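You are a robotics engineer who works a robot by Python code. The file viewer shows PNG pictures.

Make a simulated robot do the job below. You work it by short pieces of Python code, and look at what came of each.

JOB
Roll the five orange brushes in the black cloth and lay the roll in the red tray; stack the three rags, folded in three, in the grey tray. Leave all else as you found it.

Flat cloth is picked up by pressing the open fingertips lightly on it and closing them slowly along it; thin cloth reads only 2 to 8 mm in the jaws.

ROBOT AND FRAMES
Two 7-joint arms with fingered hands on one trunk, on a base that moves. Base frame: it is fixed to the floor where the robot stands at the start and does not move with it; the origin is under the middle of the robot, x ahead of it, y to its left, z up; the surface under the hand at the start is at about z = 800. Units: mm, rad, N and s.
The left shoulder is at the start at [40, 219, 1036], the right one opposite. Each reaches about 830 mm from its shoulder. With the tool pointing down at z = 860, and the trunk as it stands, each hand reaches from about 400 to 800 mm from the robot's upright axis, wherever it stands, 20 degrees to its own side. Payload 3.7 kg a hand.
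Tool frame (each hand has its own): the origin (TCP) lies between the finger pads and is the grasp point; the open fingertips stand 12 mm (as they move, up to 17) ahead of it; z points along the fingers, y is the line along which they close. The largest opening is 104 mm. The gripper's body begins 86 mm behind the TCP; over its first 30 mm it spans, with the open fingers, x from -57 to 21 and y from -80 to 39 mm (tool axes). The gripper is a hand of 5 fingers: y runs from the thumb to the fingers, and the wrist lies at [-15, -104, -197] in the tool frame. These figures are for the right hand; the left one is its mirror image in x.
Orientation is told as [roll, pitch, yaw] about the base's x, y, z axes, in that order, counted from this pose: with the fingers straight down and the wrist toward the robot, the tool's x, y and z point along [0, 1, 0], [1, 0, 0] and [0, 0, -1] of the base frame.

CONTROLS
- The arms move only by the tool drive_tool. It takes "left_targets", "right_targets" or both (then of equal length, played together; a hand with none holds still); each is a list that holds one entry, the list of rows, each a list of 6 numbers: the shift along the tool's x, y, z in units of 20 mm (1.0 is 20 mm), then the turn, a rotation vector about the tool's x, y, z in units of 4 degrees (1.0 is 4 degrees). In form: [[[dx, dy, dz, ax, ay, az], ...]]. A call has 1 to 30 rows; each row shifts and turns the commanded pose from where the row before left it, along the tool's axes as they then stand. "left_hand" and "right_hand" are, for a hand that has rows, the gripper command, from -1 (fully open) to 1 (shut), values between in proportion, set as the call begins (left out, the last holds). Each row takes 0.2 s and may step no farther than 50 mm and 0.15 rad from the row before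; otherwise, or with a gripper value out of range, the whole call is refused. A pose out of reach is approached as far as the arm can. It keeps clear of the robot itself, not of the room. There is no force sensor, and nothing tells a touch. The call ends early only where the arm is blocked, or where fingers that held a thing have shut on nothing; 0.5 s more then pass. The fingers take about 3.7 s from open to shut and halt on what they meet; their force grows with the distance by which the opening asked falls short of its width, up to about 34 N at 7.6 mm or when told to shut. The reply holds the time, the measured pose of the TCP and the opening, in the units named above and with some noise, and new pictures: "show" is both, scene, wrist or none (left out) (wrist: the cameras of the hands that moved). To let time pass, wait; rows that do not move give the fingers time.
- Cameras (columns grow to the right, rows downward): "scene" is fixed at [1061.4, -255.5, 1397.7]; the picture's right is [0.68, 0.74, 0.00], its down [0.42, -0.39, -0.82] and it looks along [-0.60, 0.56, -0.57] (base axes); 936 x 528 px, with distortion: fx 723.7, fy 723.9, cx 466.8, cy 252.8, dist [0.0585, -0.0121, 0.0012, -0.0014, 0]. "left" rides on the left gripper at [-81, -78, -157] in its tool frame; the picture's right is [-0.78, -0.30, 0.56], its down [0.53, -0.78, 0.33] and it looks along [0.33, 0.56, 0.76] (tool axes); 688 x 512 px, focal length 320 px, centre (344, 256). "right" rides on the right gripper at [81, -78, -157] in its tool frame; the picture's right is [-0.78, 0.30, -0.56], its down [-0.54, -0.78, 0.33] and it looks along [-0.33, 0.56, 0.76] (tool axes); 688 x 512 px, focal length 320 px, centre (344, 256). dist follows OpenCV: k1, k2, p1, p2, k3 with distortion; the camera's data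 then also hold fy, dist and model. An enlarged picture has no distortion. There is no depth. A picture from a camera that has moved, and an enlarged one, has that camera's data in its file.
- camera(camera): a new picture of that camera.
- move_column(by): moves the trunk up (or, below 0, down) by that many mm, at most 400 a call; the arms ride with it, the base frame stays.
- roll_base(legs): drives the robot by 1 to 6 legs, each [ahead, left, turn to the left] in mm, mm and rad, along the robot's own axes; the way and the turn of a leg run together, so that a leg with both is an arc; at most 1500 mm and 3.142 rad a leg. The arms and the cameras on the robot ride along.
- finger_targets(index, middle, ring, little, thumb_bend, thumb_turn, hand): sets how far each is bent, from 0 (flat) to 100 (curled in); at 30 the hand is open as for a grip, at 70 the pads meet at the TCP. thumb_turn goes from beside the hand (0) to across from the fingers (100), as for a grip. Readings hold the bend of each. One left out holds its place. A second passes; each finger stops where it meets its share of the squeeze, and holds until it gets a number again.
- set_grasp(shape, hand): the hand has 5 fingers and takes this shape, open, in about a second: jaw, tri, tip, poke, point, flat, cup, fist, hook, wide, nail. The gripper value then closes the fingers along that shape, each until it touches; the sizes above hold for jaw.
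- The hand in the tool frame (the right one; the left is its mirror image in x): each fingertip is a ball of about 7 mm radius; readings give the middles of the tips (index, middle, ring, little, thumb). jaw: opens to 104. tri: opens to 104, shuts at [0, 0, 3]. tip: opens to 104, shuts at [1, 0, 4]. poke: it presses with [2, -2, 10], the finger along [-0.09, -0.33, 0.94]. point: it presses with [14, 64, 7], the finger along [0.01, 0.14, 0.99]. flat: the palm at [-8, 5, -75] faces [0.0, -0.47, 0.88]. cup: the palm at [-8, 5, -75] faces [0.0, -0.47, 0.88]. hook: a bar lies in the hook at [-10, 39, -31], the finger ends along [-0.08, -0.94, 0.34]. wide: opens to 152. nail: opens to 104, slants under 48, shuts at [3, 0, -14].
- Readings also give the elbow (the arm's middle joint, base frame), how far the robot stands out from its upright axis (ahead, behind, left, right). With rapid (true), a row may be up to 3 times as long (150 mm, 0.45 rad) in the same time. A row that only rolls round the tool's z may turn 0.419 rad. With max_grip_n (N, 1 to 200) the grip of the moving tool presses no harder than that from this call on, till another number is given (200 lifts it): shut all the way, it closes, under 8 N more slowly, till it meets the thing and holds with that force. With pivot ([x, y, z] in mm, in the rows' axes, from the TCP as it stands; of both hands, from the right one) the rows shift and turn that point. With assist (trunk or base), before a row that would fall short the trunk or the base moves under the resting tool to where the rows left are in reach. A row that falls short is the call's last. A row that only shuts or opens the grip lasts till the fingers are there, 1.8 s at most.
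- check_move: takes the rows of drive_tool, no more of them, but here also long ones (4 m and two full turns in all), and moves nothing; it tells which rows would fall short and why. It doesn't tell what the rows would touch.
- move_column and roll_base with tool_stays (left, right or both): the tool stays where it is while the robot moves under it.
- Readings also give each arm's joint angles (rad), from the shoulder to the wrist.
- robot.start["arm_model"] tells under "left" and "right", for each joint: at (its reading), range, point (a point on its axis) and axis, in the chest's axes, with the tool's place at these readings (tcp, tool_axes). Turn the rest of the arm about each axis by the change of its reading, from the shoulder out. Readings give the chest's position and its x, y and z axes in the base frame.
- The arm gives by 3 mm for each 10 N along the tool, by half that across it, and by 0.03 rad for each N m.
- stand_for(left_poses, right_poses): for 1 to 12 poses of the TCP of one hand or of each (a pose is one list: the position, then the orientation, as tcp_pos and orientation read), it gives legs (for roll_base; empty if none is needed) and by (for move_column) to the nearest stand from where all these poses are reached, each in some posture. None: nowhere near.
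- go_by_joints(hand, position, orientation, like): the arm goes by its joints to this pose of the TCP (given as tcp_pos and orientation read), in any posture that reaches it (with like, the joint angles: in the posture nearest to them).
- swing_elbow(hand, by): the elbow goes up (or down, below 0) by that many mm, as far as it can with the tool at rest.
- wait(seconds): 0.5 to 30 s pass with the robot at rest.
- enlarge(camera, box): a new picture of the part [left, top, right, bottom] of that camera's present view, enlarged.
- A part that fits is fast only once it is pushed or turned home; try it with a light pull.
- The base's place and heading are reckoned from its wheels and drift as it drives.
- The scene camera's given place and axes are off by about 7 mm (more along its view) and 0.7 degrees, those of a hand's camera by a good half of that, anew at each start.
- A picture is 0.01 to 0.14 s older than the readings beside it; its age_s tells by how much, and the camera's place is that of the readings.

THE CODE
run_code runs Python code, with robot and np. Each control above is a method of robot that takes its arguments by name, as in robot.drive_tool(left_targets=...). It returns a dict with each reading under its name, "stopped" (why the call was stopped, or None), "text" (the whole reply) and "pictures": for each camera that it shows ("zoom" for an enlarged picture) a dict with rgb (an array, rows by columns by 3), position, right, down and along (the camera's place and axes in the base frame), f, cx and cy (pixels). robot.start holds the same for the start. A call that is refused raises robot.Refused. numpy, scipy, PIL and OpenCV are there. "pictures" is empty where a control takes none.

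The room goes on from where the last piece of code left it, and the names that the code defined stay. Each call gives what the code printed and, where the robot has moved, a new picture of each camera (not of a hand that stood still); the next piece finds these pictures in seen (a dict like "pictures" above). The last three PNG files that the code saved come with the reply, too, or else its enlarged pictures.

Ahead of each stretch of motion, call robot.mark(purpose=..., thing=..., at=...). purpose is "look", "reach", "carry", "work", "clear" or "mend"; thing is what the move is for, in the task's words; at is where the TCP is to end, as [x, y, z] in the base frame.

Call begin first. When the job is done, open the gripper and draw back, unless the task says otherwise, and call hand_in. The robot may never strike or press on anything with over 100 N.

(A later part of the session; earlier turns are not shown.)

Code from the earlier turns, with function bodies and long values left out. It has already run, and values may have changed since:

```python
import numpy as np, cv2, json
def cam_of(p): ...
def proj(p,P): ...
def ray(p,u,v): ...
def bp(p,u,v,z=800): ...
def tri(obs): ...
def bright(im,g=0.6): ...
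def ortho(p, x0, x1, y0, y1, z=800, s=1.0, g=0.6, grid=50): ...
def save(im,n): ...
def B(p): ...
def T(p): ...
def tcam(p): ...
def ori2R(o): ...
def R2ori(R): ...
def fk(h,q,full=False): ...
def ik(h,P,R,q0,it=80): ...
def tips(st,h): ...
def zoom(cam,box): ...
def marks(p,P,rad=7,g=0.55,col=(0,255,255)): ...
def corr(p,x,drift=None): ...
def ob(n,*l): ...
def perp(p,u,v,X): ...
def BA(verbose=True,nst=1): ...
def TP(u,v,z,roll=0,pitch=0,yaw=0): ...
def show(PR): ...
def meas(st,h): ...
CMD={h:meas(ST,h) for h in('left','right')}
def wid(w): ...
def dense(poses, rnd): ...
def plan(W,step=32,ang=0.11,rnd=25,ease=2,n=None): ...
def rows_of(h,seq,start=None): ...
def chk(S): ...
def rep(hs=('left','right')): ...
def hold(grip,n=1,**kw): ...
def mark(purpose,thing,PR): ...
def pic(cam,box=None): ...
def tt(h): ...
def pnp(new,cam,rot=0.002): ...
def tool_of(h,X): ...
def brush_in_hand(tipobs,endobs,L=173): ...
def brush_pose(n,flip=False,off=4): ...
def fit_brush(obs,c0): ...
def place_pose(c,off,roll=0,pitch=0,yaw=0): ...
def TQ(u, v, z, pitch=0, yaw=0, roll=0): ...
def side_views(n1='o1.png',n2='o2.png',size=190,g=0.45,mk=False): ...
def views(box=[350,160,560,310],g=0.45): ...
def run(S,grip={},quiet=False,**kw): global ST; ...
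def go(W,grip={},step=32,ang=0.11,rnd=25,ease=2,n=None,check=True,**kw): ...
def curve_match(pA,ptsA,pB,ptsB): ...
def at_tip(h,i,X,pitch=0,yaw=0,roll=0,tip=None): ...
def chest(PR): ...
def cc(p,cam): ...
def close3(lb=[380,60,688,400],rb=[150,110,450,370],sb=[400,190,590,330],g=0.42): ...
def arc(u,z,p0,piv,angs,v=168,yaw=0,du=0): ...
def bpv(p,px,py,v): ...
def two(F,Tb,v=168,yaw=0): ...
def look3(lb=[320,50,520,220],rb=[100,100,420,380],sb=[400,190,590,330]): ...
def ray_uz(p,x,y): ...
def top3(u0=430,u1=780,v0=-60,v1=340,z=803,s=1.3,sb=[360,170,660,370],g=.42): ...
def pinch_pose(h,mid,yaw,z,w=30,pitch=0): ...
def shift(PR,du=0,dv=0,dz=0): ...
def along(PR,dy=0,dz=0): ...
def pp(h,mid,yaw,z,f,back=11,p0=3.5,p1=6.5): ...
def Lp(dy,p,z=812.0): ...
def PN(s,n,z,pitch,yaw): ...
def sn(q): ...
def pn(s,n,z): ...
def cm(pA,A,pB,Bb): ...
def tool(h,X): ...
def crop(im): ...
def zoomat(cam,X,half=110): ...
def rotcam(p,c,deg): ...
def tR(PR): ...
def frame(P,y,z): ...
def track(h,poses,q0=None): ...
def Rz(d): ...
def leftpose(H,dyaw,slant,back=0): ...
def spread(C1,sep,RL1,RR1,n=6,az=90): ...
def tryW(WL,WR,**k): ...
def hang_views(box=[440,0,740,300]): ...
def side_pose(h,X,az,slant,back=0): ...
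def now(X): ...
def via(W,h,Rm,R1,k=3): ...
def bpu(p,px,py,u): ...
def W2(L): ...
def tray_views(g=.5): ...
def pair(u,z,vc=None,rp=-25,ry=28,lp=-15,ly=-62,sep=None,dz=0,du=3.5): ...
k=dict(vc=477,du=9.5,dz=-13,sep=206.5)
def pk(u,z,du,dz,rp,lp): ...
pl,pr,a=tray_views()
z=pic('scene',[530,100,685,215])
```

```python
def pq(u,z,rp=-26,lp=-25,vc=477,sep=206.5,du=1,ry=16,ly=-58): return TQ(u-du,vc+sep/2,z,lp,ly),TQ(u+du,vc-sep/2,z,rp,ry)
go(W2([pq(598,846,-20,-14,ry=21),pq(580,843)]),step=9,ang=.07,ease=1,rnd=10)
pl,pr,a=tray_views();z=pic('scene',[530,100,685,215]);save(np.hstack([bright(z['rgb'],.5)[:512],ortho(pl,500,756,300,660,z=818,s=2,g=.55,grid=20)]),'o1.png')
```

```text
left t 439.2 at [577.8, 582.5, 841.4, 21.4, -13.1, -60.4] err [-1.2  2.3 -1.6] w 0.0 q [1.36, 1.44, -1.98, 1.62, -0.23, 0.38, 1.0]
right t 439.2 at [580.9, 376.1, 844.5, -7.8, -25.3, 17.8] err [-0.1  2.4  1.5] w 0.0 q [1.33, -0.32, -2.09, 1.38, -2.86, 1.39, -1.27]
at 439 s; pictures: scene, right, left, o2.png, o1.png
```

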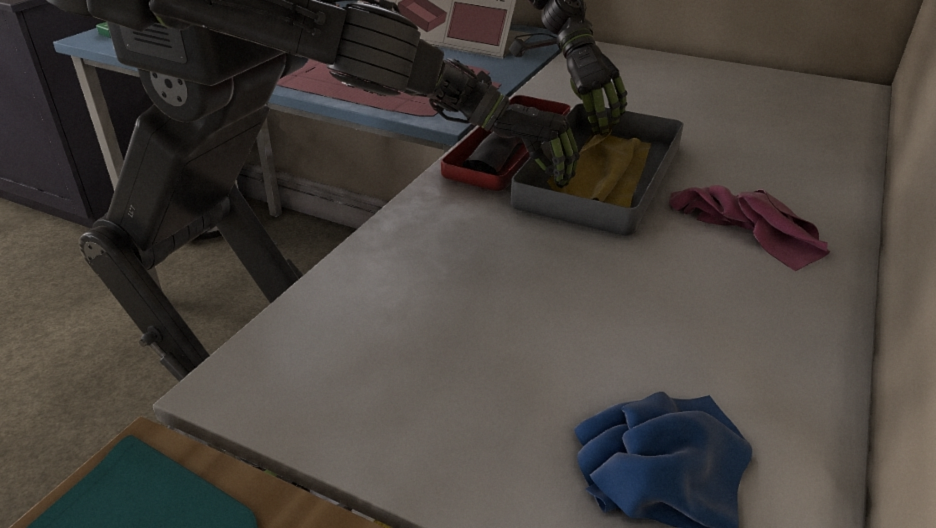

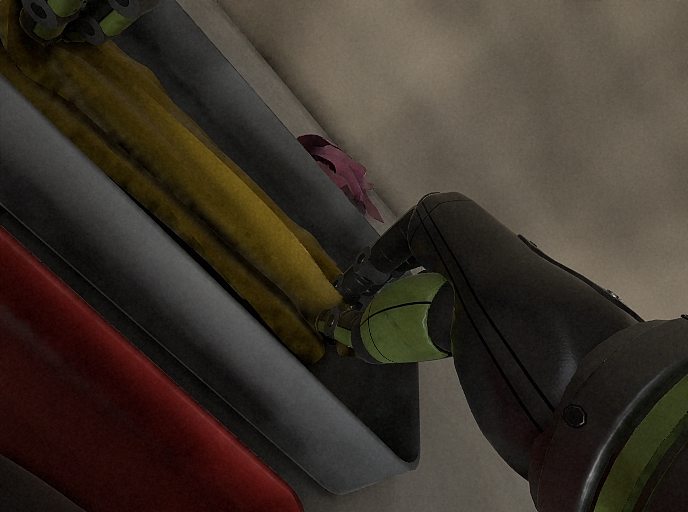

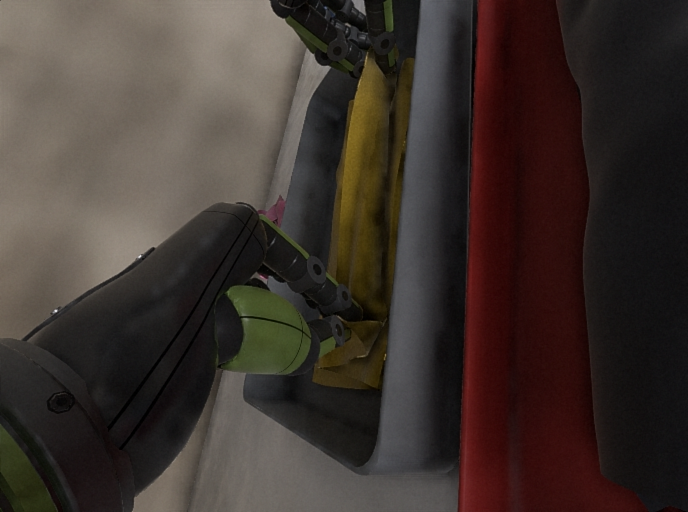

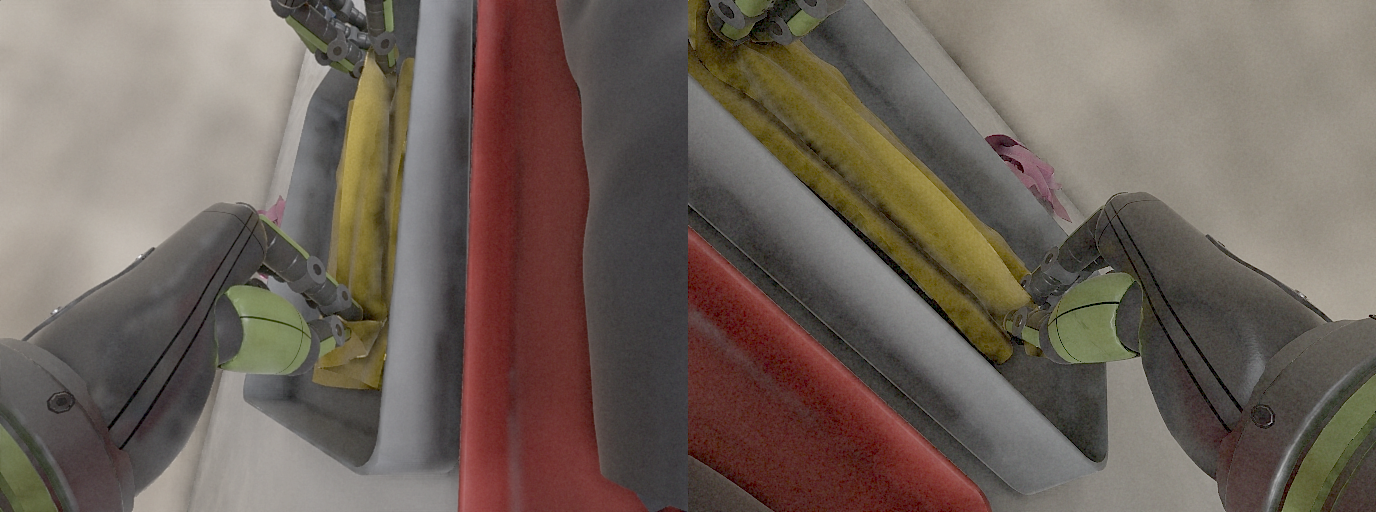

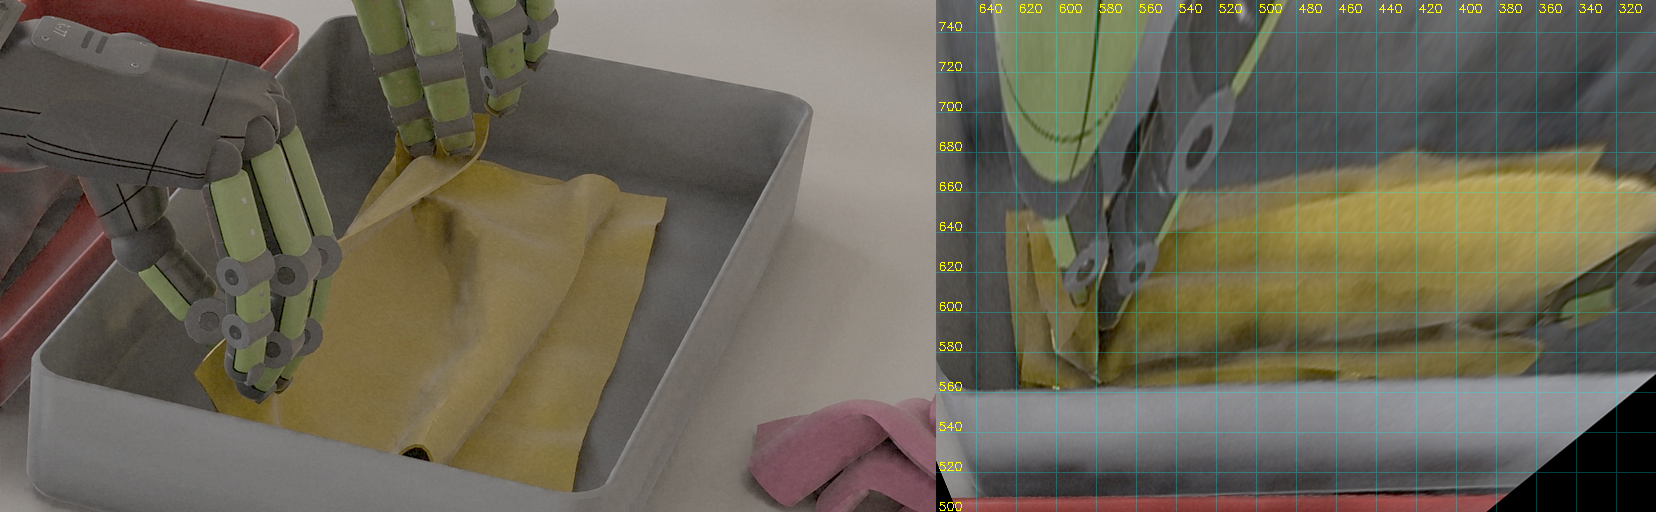

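```python
def pk(u,z,du,dz,rp,lp): return pair(u,z,vc=478,du=du,dz=dz,sep=202,rp=rp,lp=lp,ly=-60,ry=24)
mark('mend','fold the yellow rag in three',pk(616,834,8,0,-12,-8)[1])
go(W2([pk(610,885,4,-5,-18,-10),pk(655,920,10,-10,-15,-11),pk(677,922,14,-11,-15,-11)]),step=14,ease=2,rnd=15)
go(W2([pk(677,903,14,-11,-15,-11),pk(650,872,12,-9,-14,-10),pk(628,846,10,-5,-14,-9),pk(618,835,9,-2,-14,-8)]),step=10,ease=2,rnd=8)
def tray_top(z=815):
    pl,pr,a=tray_views();zz=pic('scene',[530,100,685,215]);save(np.hstack([bright(zz['rgb'],.5)[:512],ortho(pl,500,756,300,660,z=z,s=2,g=.55,grid=20)]),'o1.png');return pl,pr,zz
pl,pr,z=tray_top(818)
```

```text
left t 442.1 at [662.9, 581.6, 914.7, -0.3, -11.2, -59.7] err [-0.1  2.6 -1.8] w 0.0 q [1.6, 1.06, -2.04, 1.02, -0.39, 1.01, 1.56]
right t 442.1 at [690.7, 378.6, 928.4, -0.4, -15.0, 24.2] err [-0.3  1.6  0.9] w 0.0 q [1.37, -0.16, -1.66, 1.14, -2.57, 0.97, -1.92]
left t 446.0 at [608.0, 579.7, 832.9, -0.3, -8.4, -60.1] err [-1.   0.7 -1.1] w 0.0 q [1.44, 1.15, -2.05, 1.18, -0.39, 0.84, 1.45]
right t 446.0 at [626.6, 376.6, 836.7, 0.0, -14.0, 23.8] err [-0.4 -0.4  0.7] w 0.0 q [1.14, -0.13, -1.7, 1.26, -2.85, 1.04, -1.77]
at 446 s; pictures: scene, right, left, o2.png, o1.png
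```

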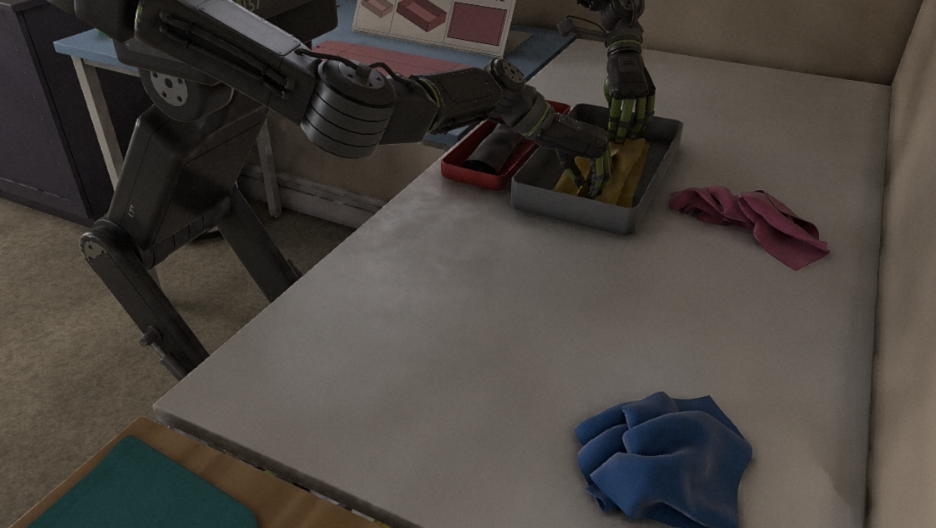

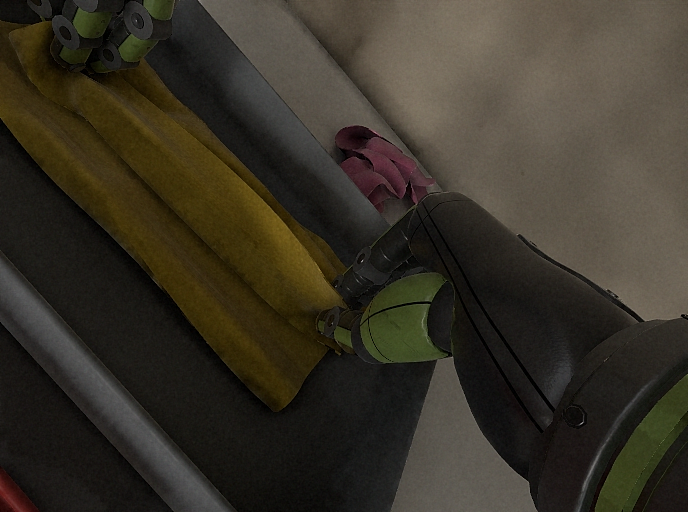

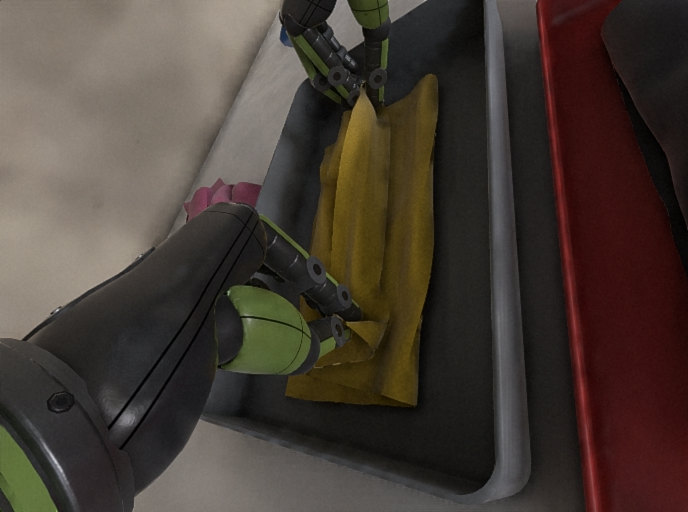

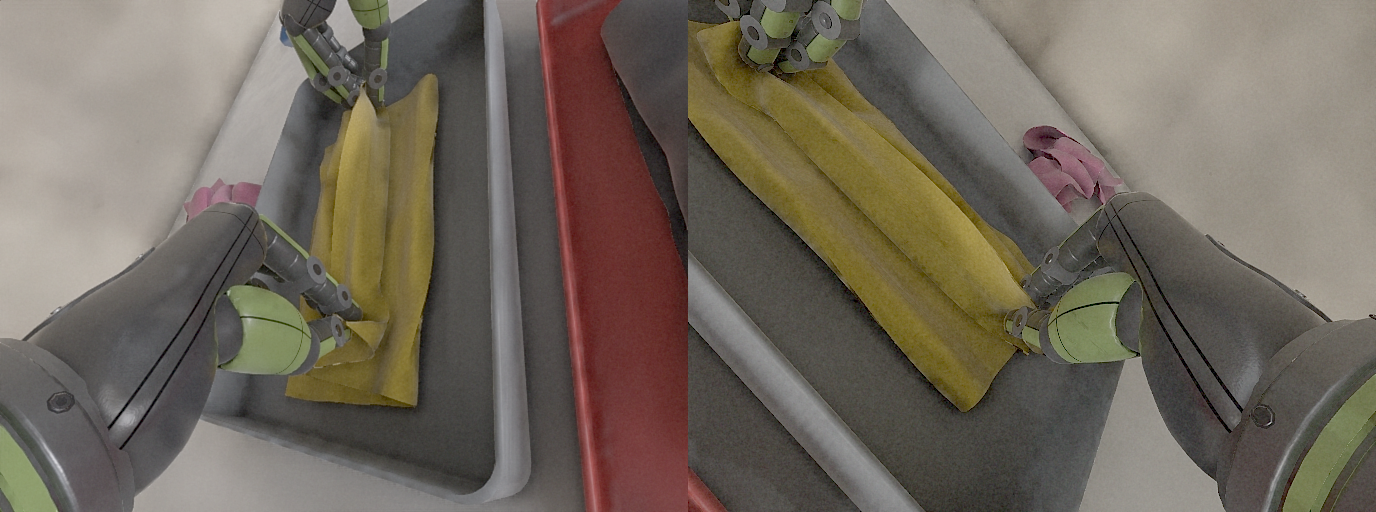

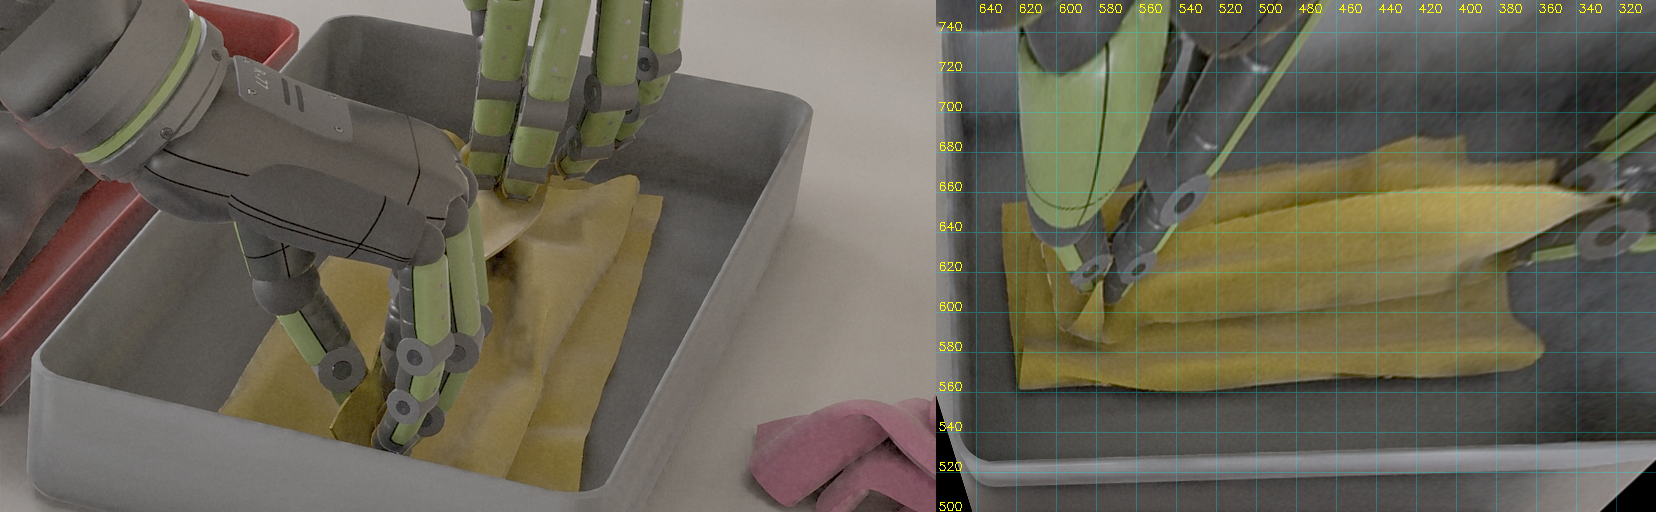

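```python
mark('clear','yellow rag',CMD['right'])
run({'left':[CMD['left']]*4,'right':[CMD['right']]*4},{'left':20,'right':20})
pl,pr,z=tray_top(818)
for h in('left','right'):print(h,tt(h).round())
```

```text
left t 447.6 at [607.9, 580.4, 832.9, -0.3, -8.4, -60.1] err [-1.1  1.4 -1.1] w 22.0 q [1.44, 1.15, -2.05, 1.18, -0.39, 0.84, 1.45]
right t 447.6 at [626.7, 376.3, 836.8, -0.0, -14.0, 23.9] err [-0.3 -0.7  0.8] w 20.1 q [1.14, -0.13, -1.7, 1.26, -2.85, 1.04, -1.77]
left [[611. 562. 831.]
 [626. 571. 831.]
 [640. 579. 836.]
 [654. 587. 847.]
 [599. 595. 827.]]
right [[640. 389. 837.]
 [647. 373. 837.]
 [654. 358. 841.]
 [658. 344. 854.]
 [612. 370. 830.]]
at 448 s; pictures: scene, right, left, o2.png, o1.png
```

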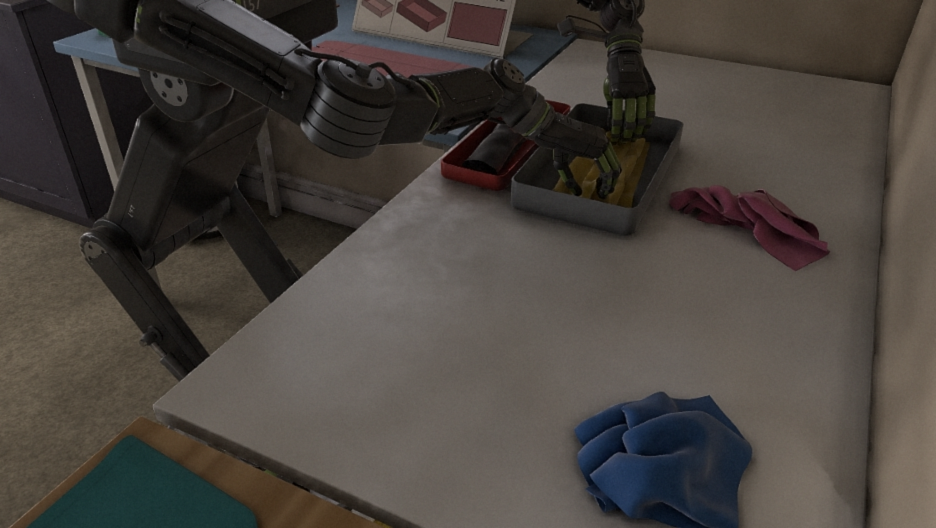

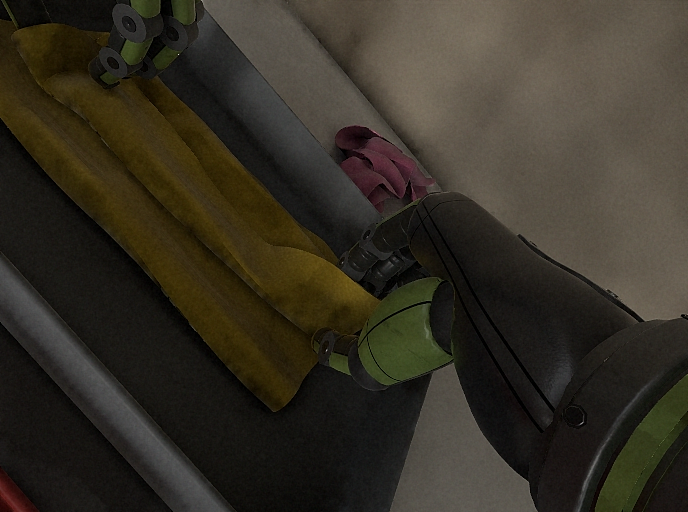

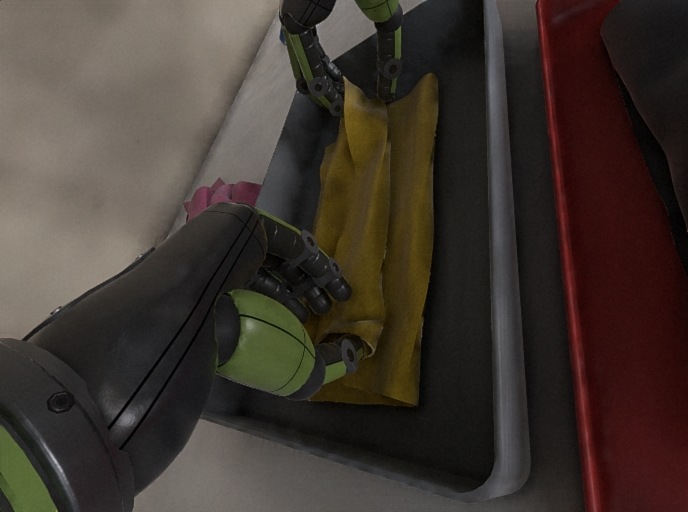

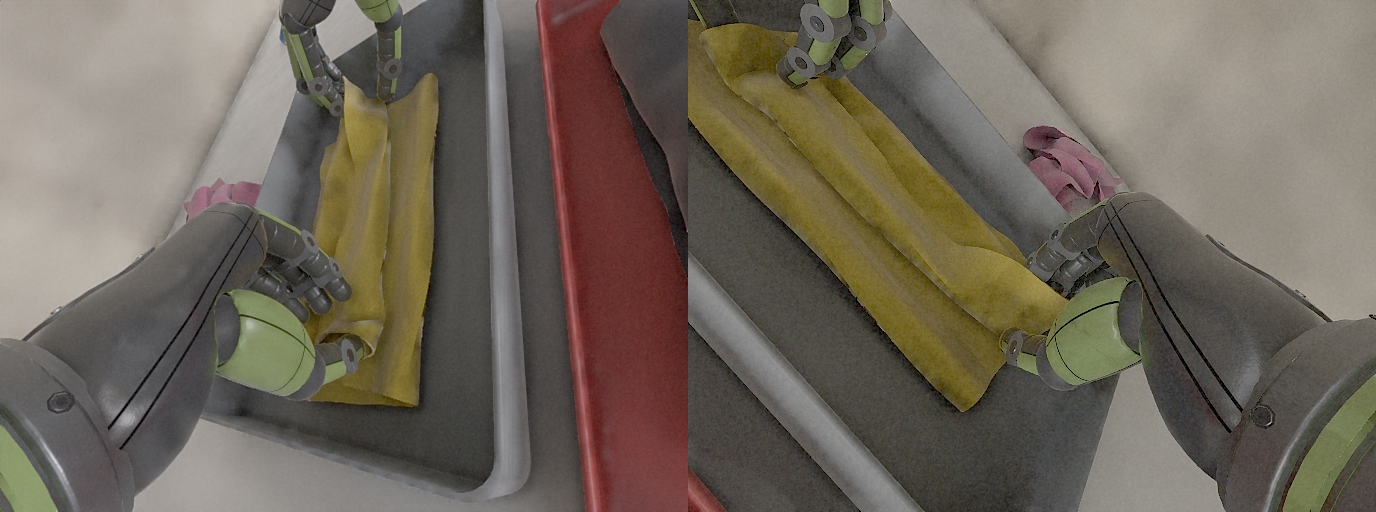

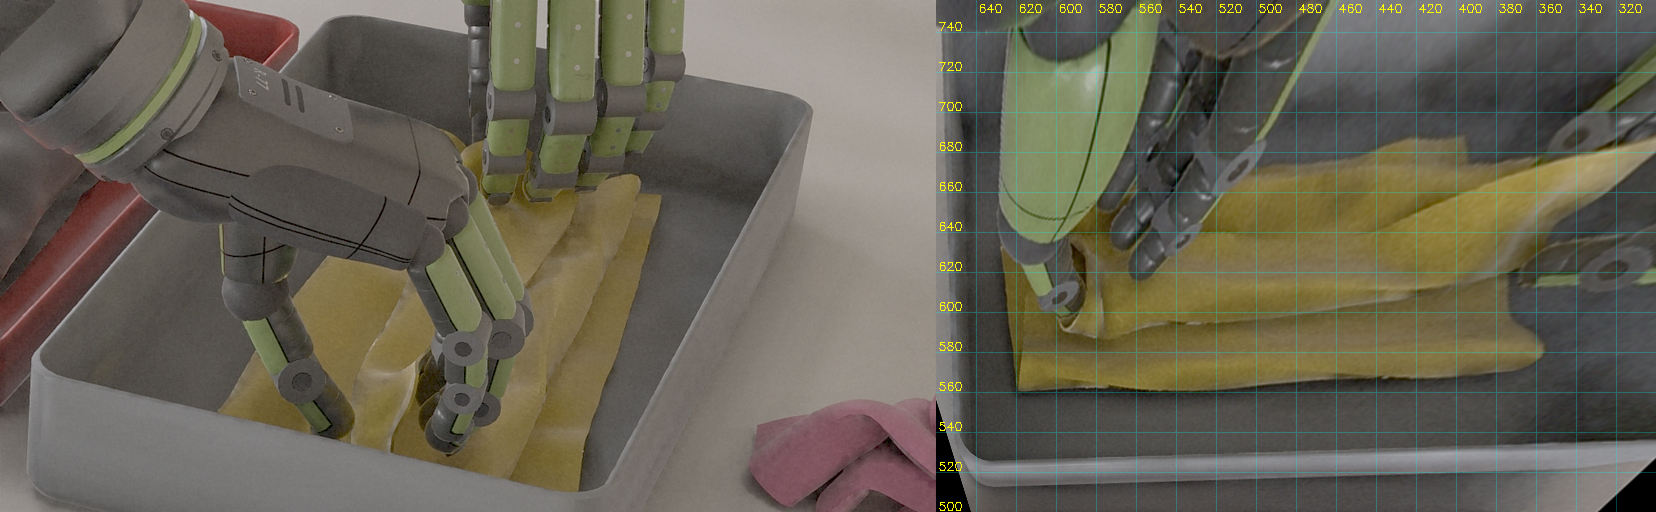

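```python
zl=pic('left',[270,270,440,420]);zr=pic('right',[0,0,170,130]);zl2=pic('left',[290,50,450,200]);zr2=pic('right',[250,220,420,400])
save(np.vstack([np.hstack([bright(zl['rgb'],.5),bright(zr['rgb'],.45)]),np.hstack([bright(zl2['rgb'],.5),bright(zr2['rgb'],.45)])]),'o1.png')
```

```text
at 448 s; pictures: o1.png
```

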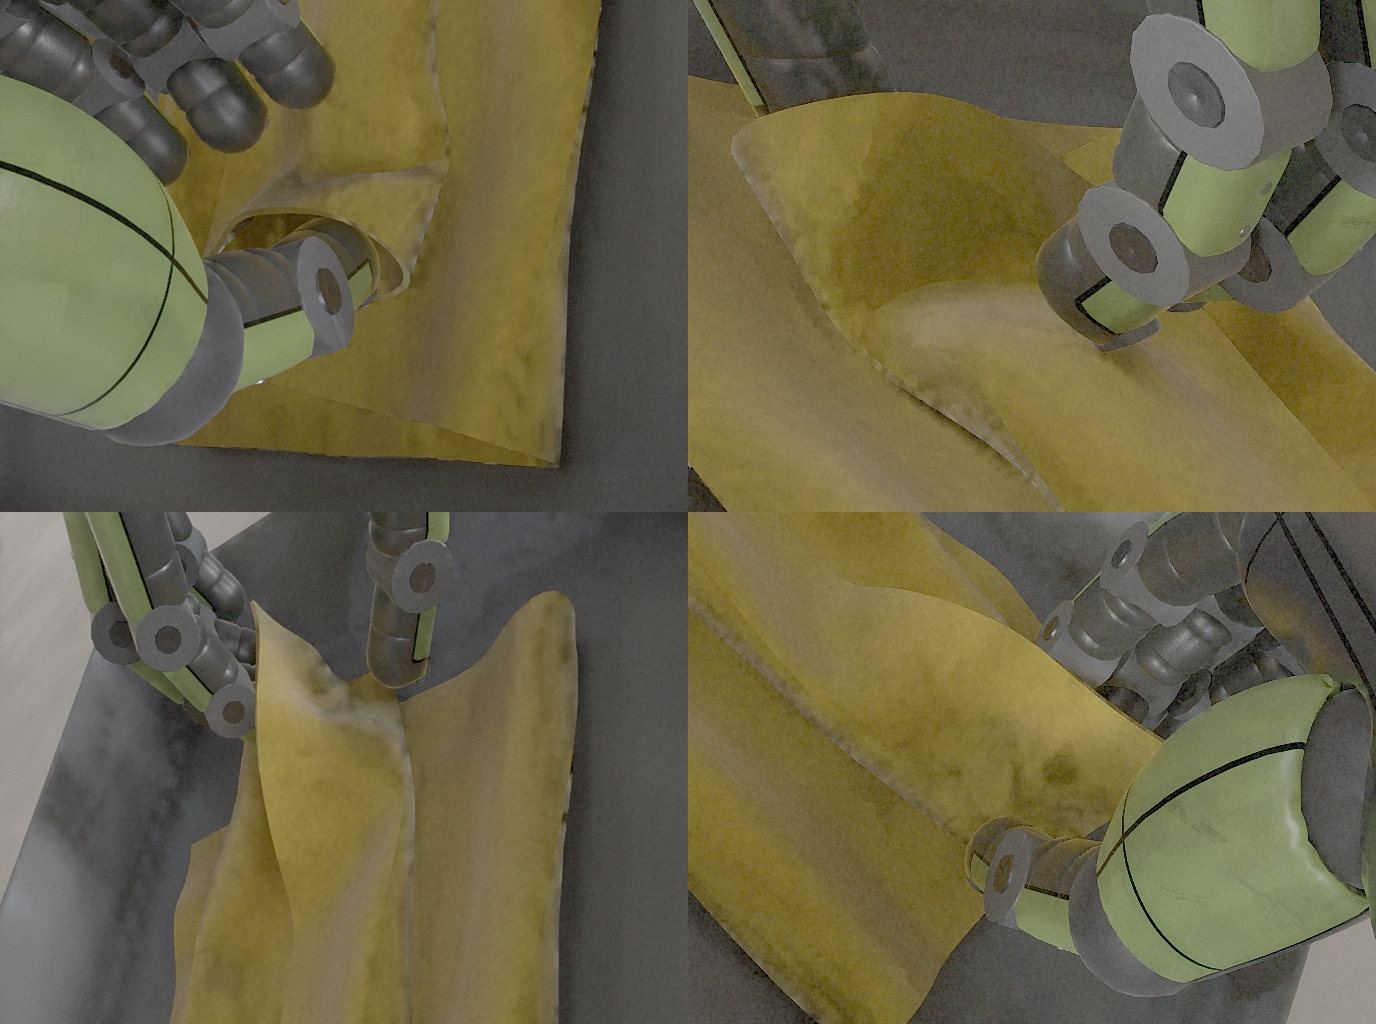

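```python
WL=[at_tip('left',4,(597,586,827),-12,-62),at_tip('left',4,(580,584,830),-15,-62),at_tip('left',4,(556,584,836),-15,-62)]
WR=[at_tip('right',0,(634,392,833),-6,18),at_tip('right',0,(612,392,833),2,14),at_tip('right',0,(588,392,836),4,12)]
print([show(w) for w in WL+WR])
mark('work','flatten the edge of the yellow rag',WR[-1])
go({'left':WL,'right':WR},step=8,ang=.06,ease=1,rnd=8)
pl,pr,z=tray_top(818)
for h in('left','right'):print(h,tt(h).round())
```

```text
[[605.3, 571.0, 834.0, 0.0, -12.0, -62.0], [588.1, 569.4, 837.9, 0.0, -15.0, -62.0], [564.1, 569.4, 843.9, 0.0, -15.0, -62.0], [619.7, 380.6, 835.5, 0.0, -6.0, 18.0], [597.4, 381.8, 837.9, 0.0, 2.0, 14.0], [573.2, 382.3, 841.5, 0.0, 4.0, 12.0]]
left t 450.1 at [563.6, 570.3, 842.8, -0.3, -15.2, -61.8] err [-0.6  1.  -1.1] w 17.4 q [1.38, 1.3, -1.98, 1.34, -0.32, 0.84, 1.33]
right t 450.1 at [572.8, 382.4, 842.1, -0.1, 4.1, 12.2] err [-0.4  0.1  0.6] w 20.1 q [1.17, -0.26, -1.6, 1.18, -2.52, 1.33, -1.8]
left [[564. 555. 844.]
 [580. 563. 843.]
 [593. 574. 845.]
 [605. 582. 857.]
 [559. 580. 838.]]
right [[588. 392. 837.]
 [591. 375. 837.]
 [596. 358. 841.]
 [602. 346. 853.]
 [555. 379. 841.]]
at 450 s; pictures: scene, right, left, o2.png, o1.png
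```

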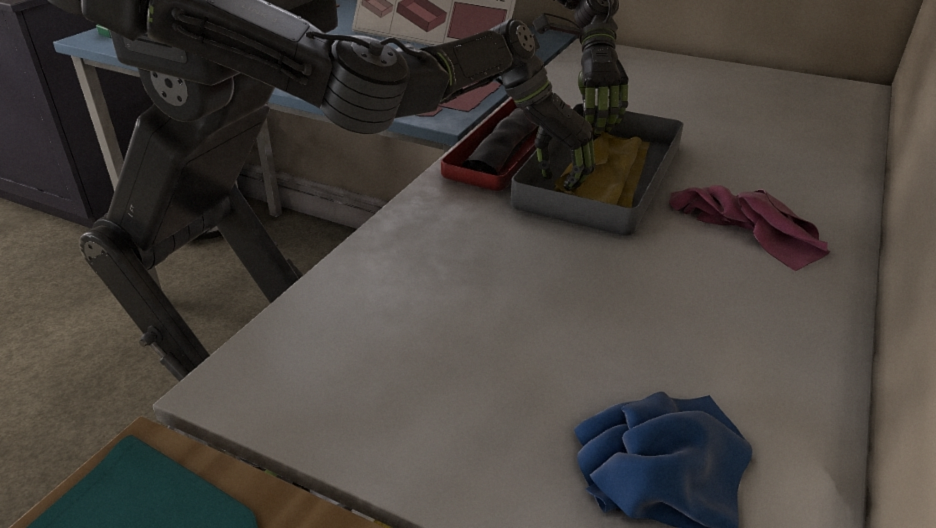

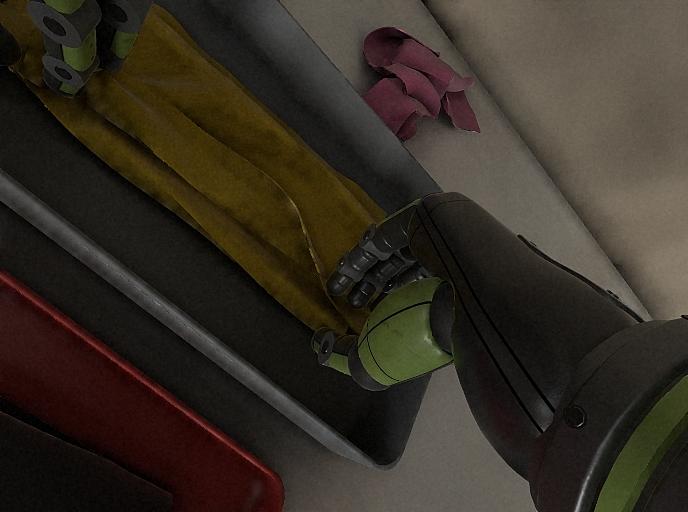

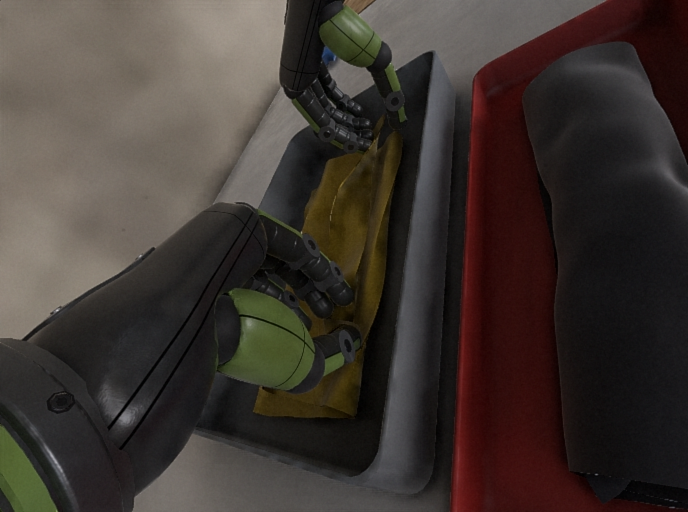

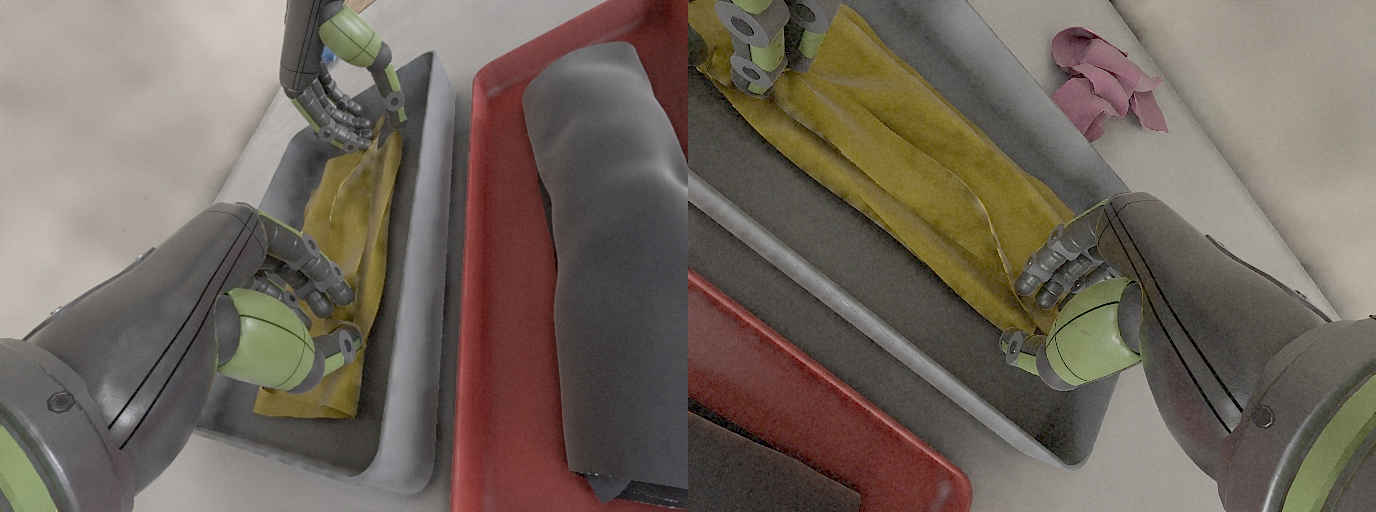

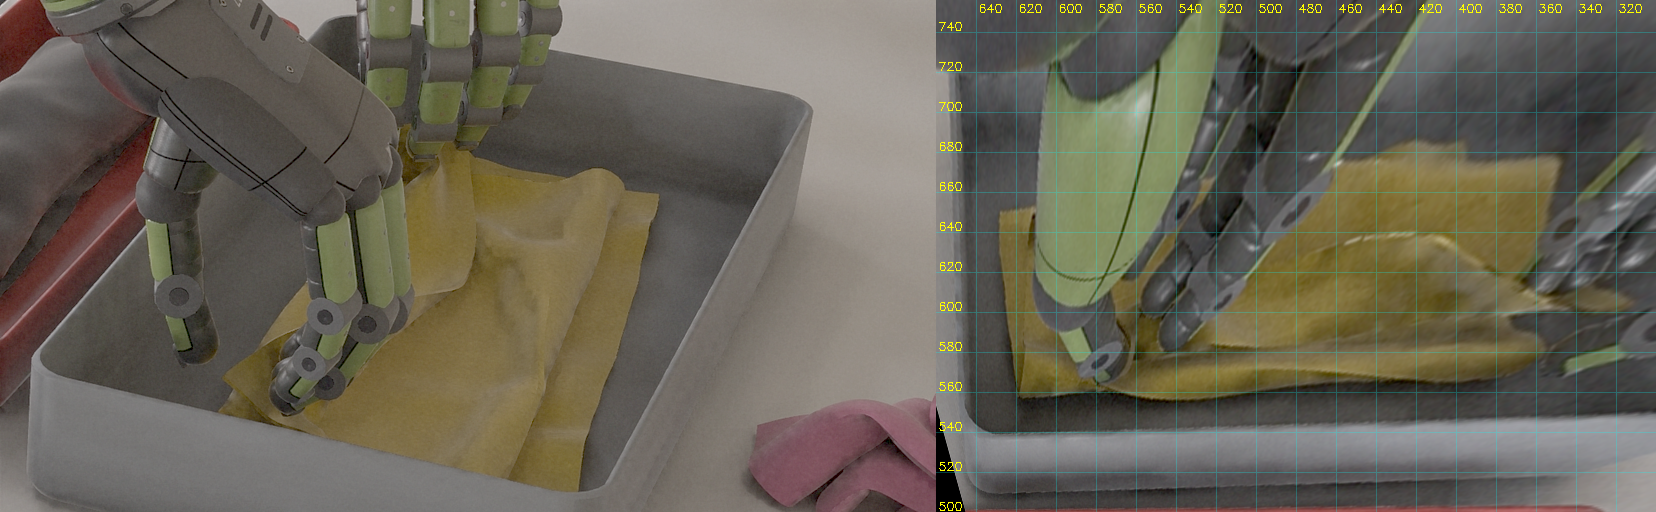

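```python
mark('clear','yellow rag',TP(600,640,960))
c=show(CMD['left'])
go({'left':[TP(c[0]-6,c[1]+4,c[2]+22,0,-14,-60),TP(c[0]+5,c[1]+25,c[2]+70,0,-12,-55),TP(620,625,960,0,-12,-50)]},step=16,ease=2,rnd=15)
pl,pr,z=tray_top(818)
```

```text
left t 453.0 at [619.1, 627.0, 958.3, -0.4, -12.0, -50.0] err [-0.9  2.  -1.7] w 20.5 q [1.66, 1.33, -1.92, 1.25, -0.61, 0.96, 1.8]
at 453 s; pictures: scene, left, o2.png, o1.png
```

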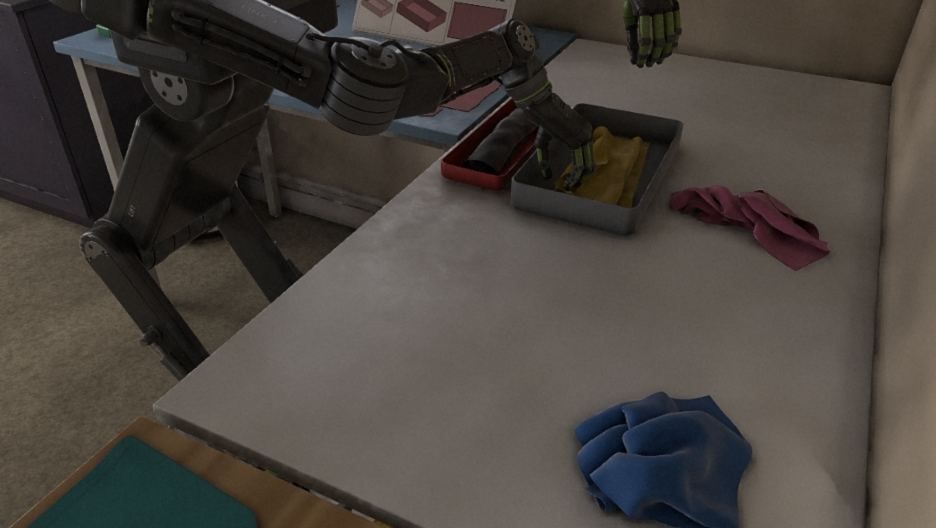

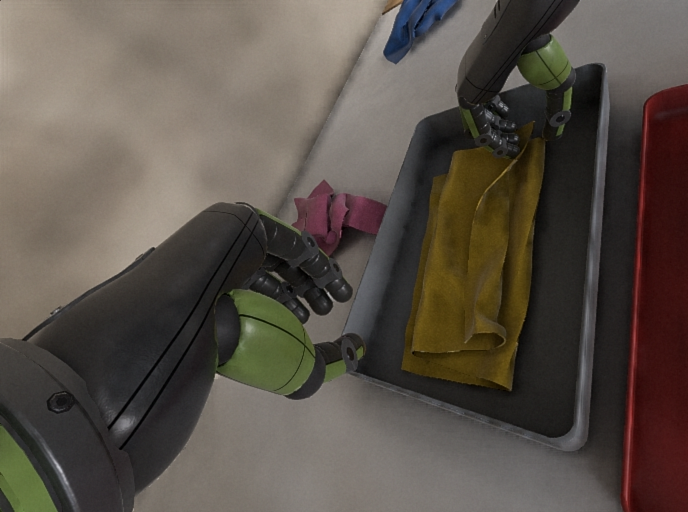

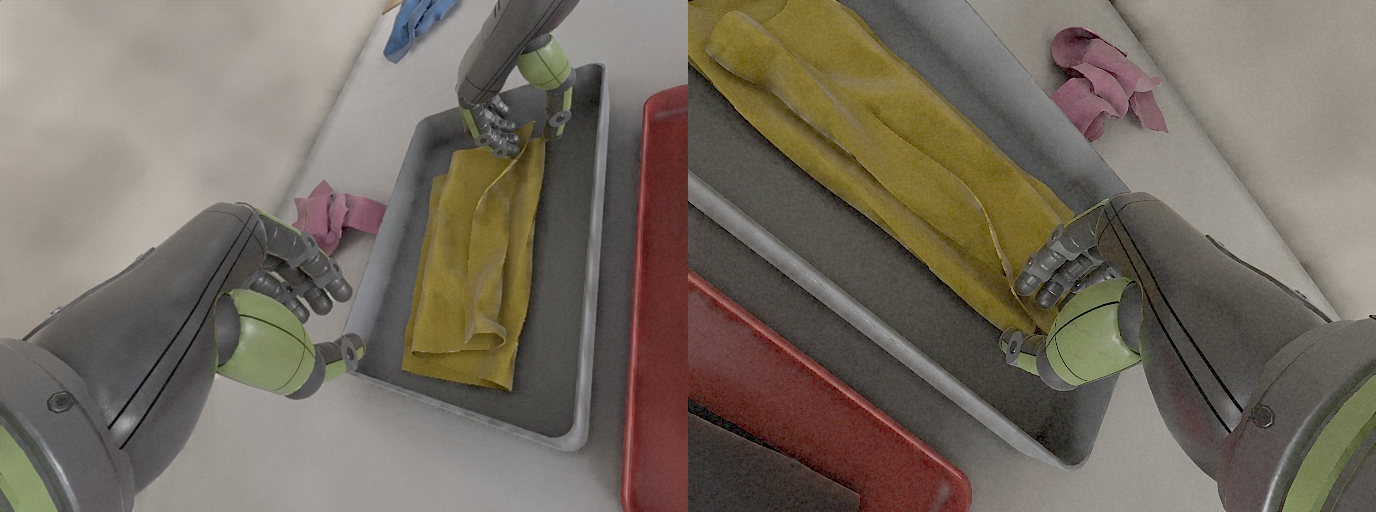

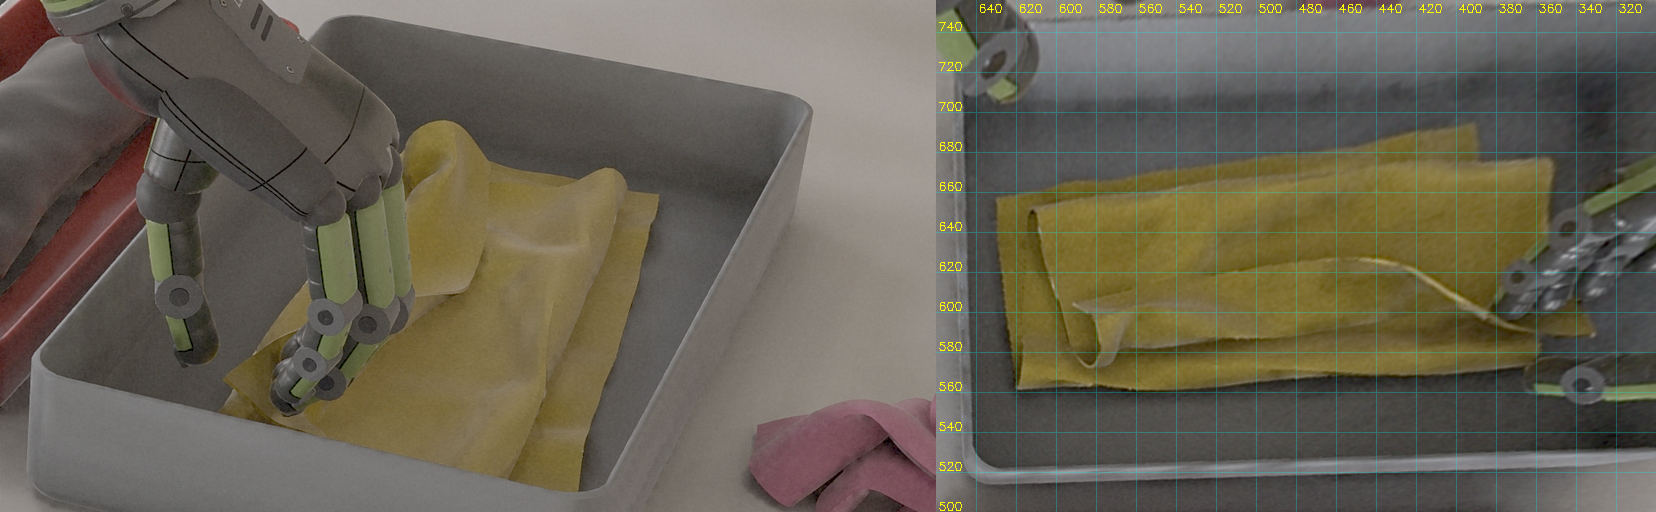

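```python
WR=[at_tip('right',0,(586,420,830),3,16,4),at_tip('right',0,(581,475,829),2,24,9),at_tip('right',0,(576,522,830),1,30,12)]
WL=[TP(640,660,975,0,-12,-45),TP(650,680,985,0,-12,-40),TP(650,685,990,0,-12,-38)]
S,t=tryW(WL,WR,step=11,ease=2);print(t)
mark('work','flatten the edge of the yellow rag',WR[-1])
if t.startswith('every'):
    run(S);pl,pr,z=tray_top(818);print(tt('right').round())
```

```text
right hand would fall short: row 10, 11, 12, 13, 14, 15 (row 10: joint 2 at its end (1 is at the shoulder); short by 9.0 mm and 0.017 rad; no clear posture reaches the la
at 453 s; pictures: scene
```

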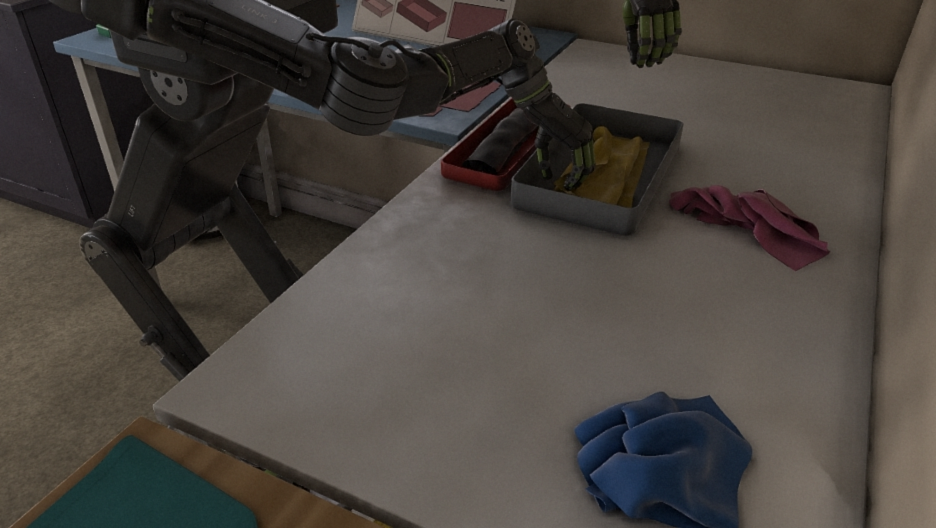

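```python
for yaw,roll,vend in ((45,12,520),(55,12,525),(45,12,500),(35,12,490)):
    WR=[at_tip('right',0,(586,420,831),2,20,4),at_tip('right',0,(581,465,830),0,yaw*.75,9),at_tip('right',0,(577,vend,831),-2,yaw,roll)]
    S=plan({'right':WR},step=11,ang=.08,ease=2);print(yaw,roll,vend,len(S['right']),chk(S)['text'].split('\n')[0][:150])
```

```text
45 12 520 14 right hand would fall short: row 11, 12, 13, 14 (row 11: joint 2 at its end (1 is at the shoulder); short by 6.0 mm and 0.017 rad; no clear posture re
55 12 525 14 right hand would fall short: row 11, 12, 13, 14 (row 11: joint 2 at its end (1 is at the shoulder); short by 10.0 mm and 0.035 rad; no clear posture r
45 12 500 12 every row is in reach
35 12 490 11 every row is in reach
at 453 s; pictures: scene
```

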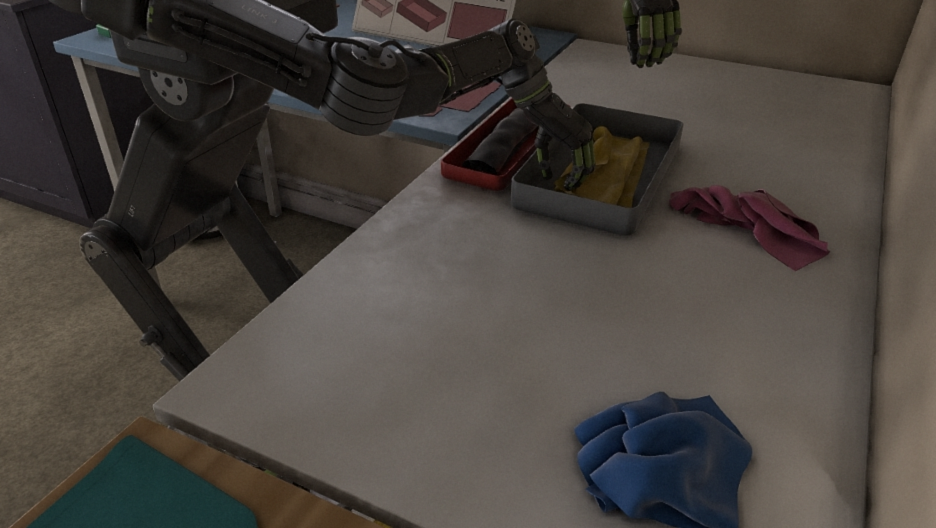

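```python
WR=[at_tip('right',0,(586,420,831),2,18,4),at_tip('right',0,(581,460,830),1,28,9),at_tip('right',0,(577,494,831),0,38,12)]
mark('work','flatten the edge of the yellow rag',WR[-1])
go({'right':WR},step=10,ang=.08,ease=2)
pl,pr,z=tray_top(818);print(tt('right').round())
```

```text
right t 455.6 at [568.2, 477.9, 833.3, 11.9, 0.3, 38.2] err [ 0.  -0.1 -0.6] w 20.1 q [1.12, -0.39, -1.56, 0.85, -2.29, 0.81, -2.34]
[[577. 494. 830.]
 [588. 480. 827.]
 [600. 467. 827.]
 [611. 456. 837.]
 [554. 467. 831.]]
at 456 s; pictures: scene, right, o2.png, o1.png
```

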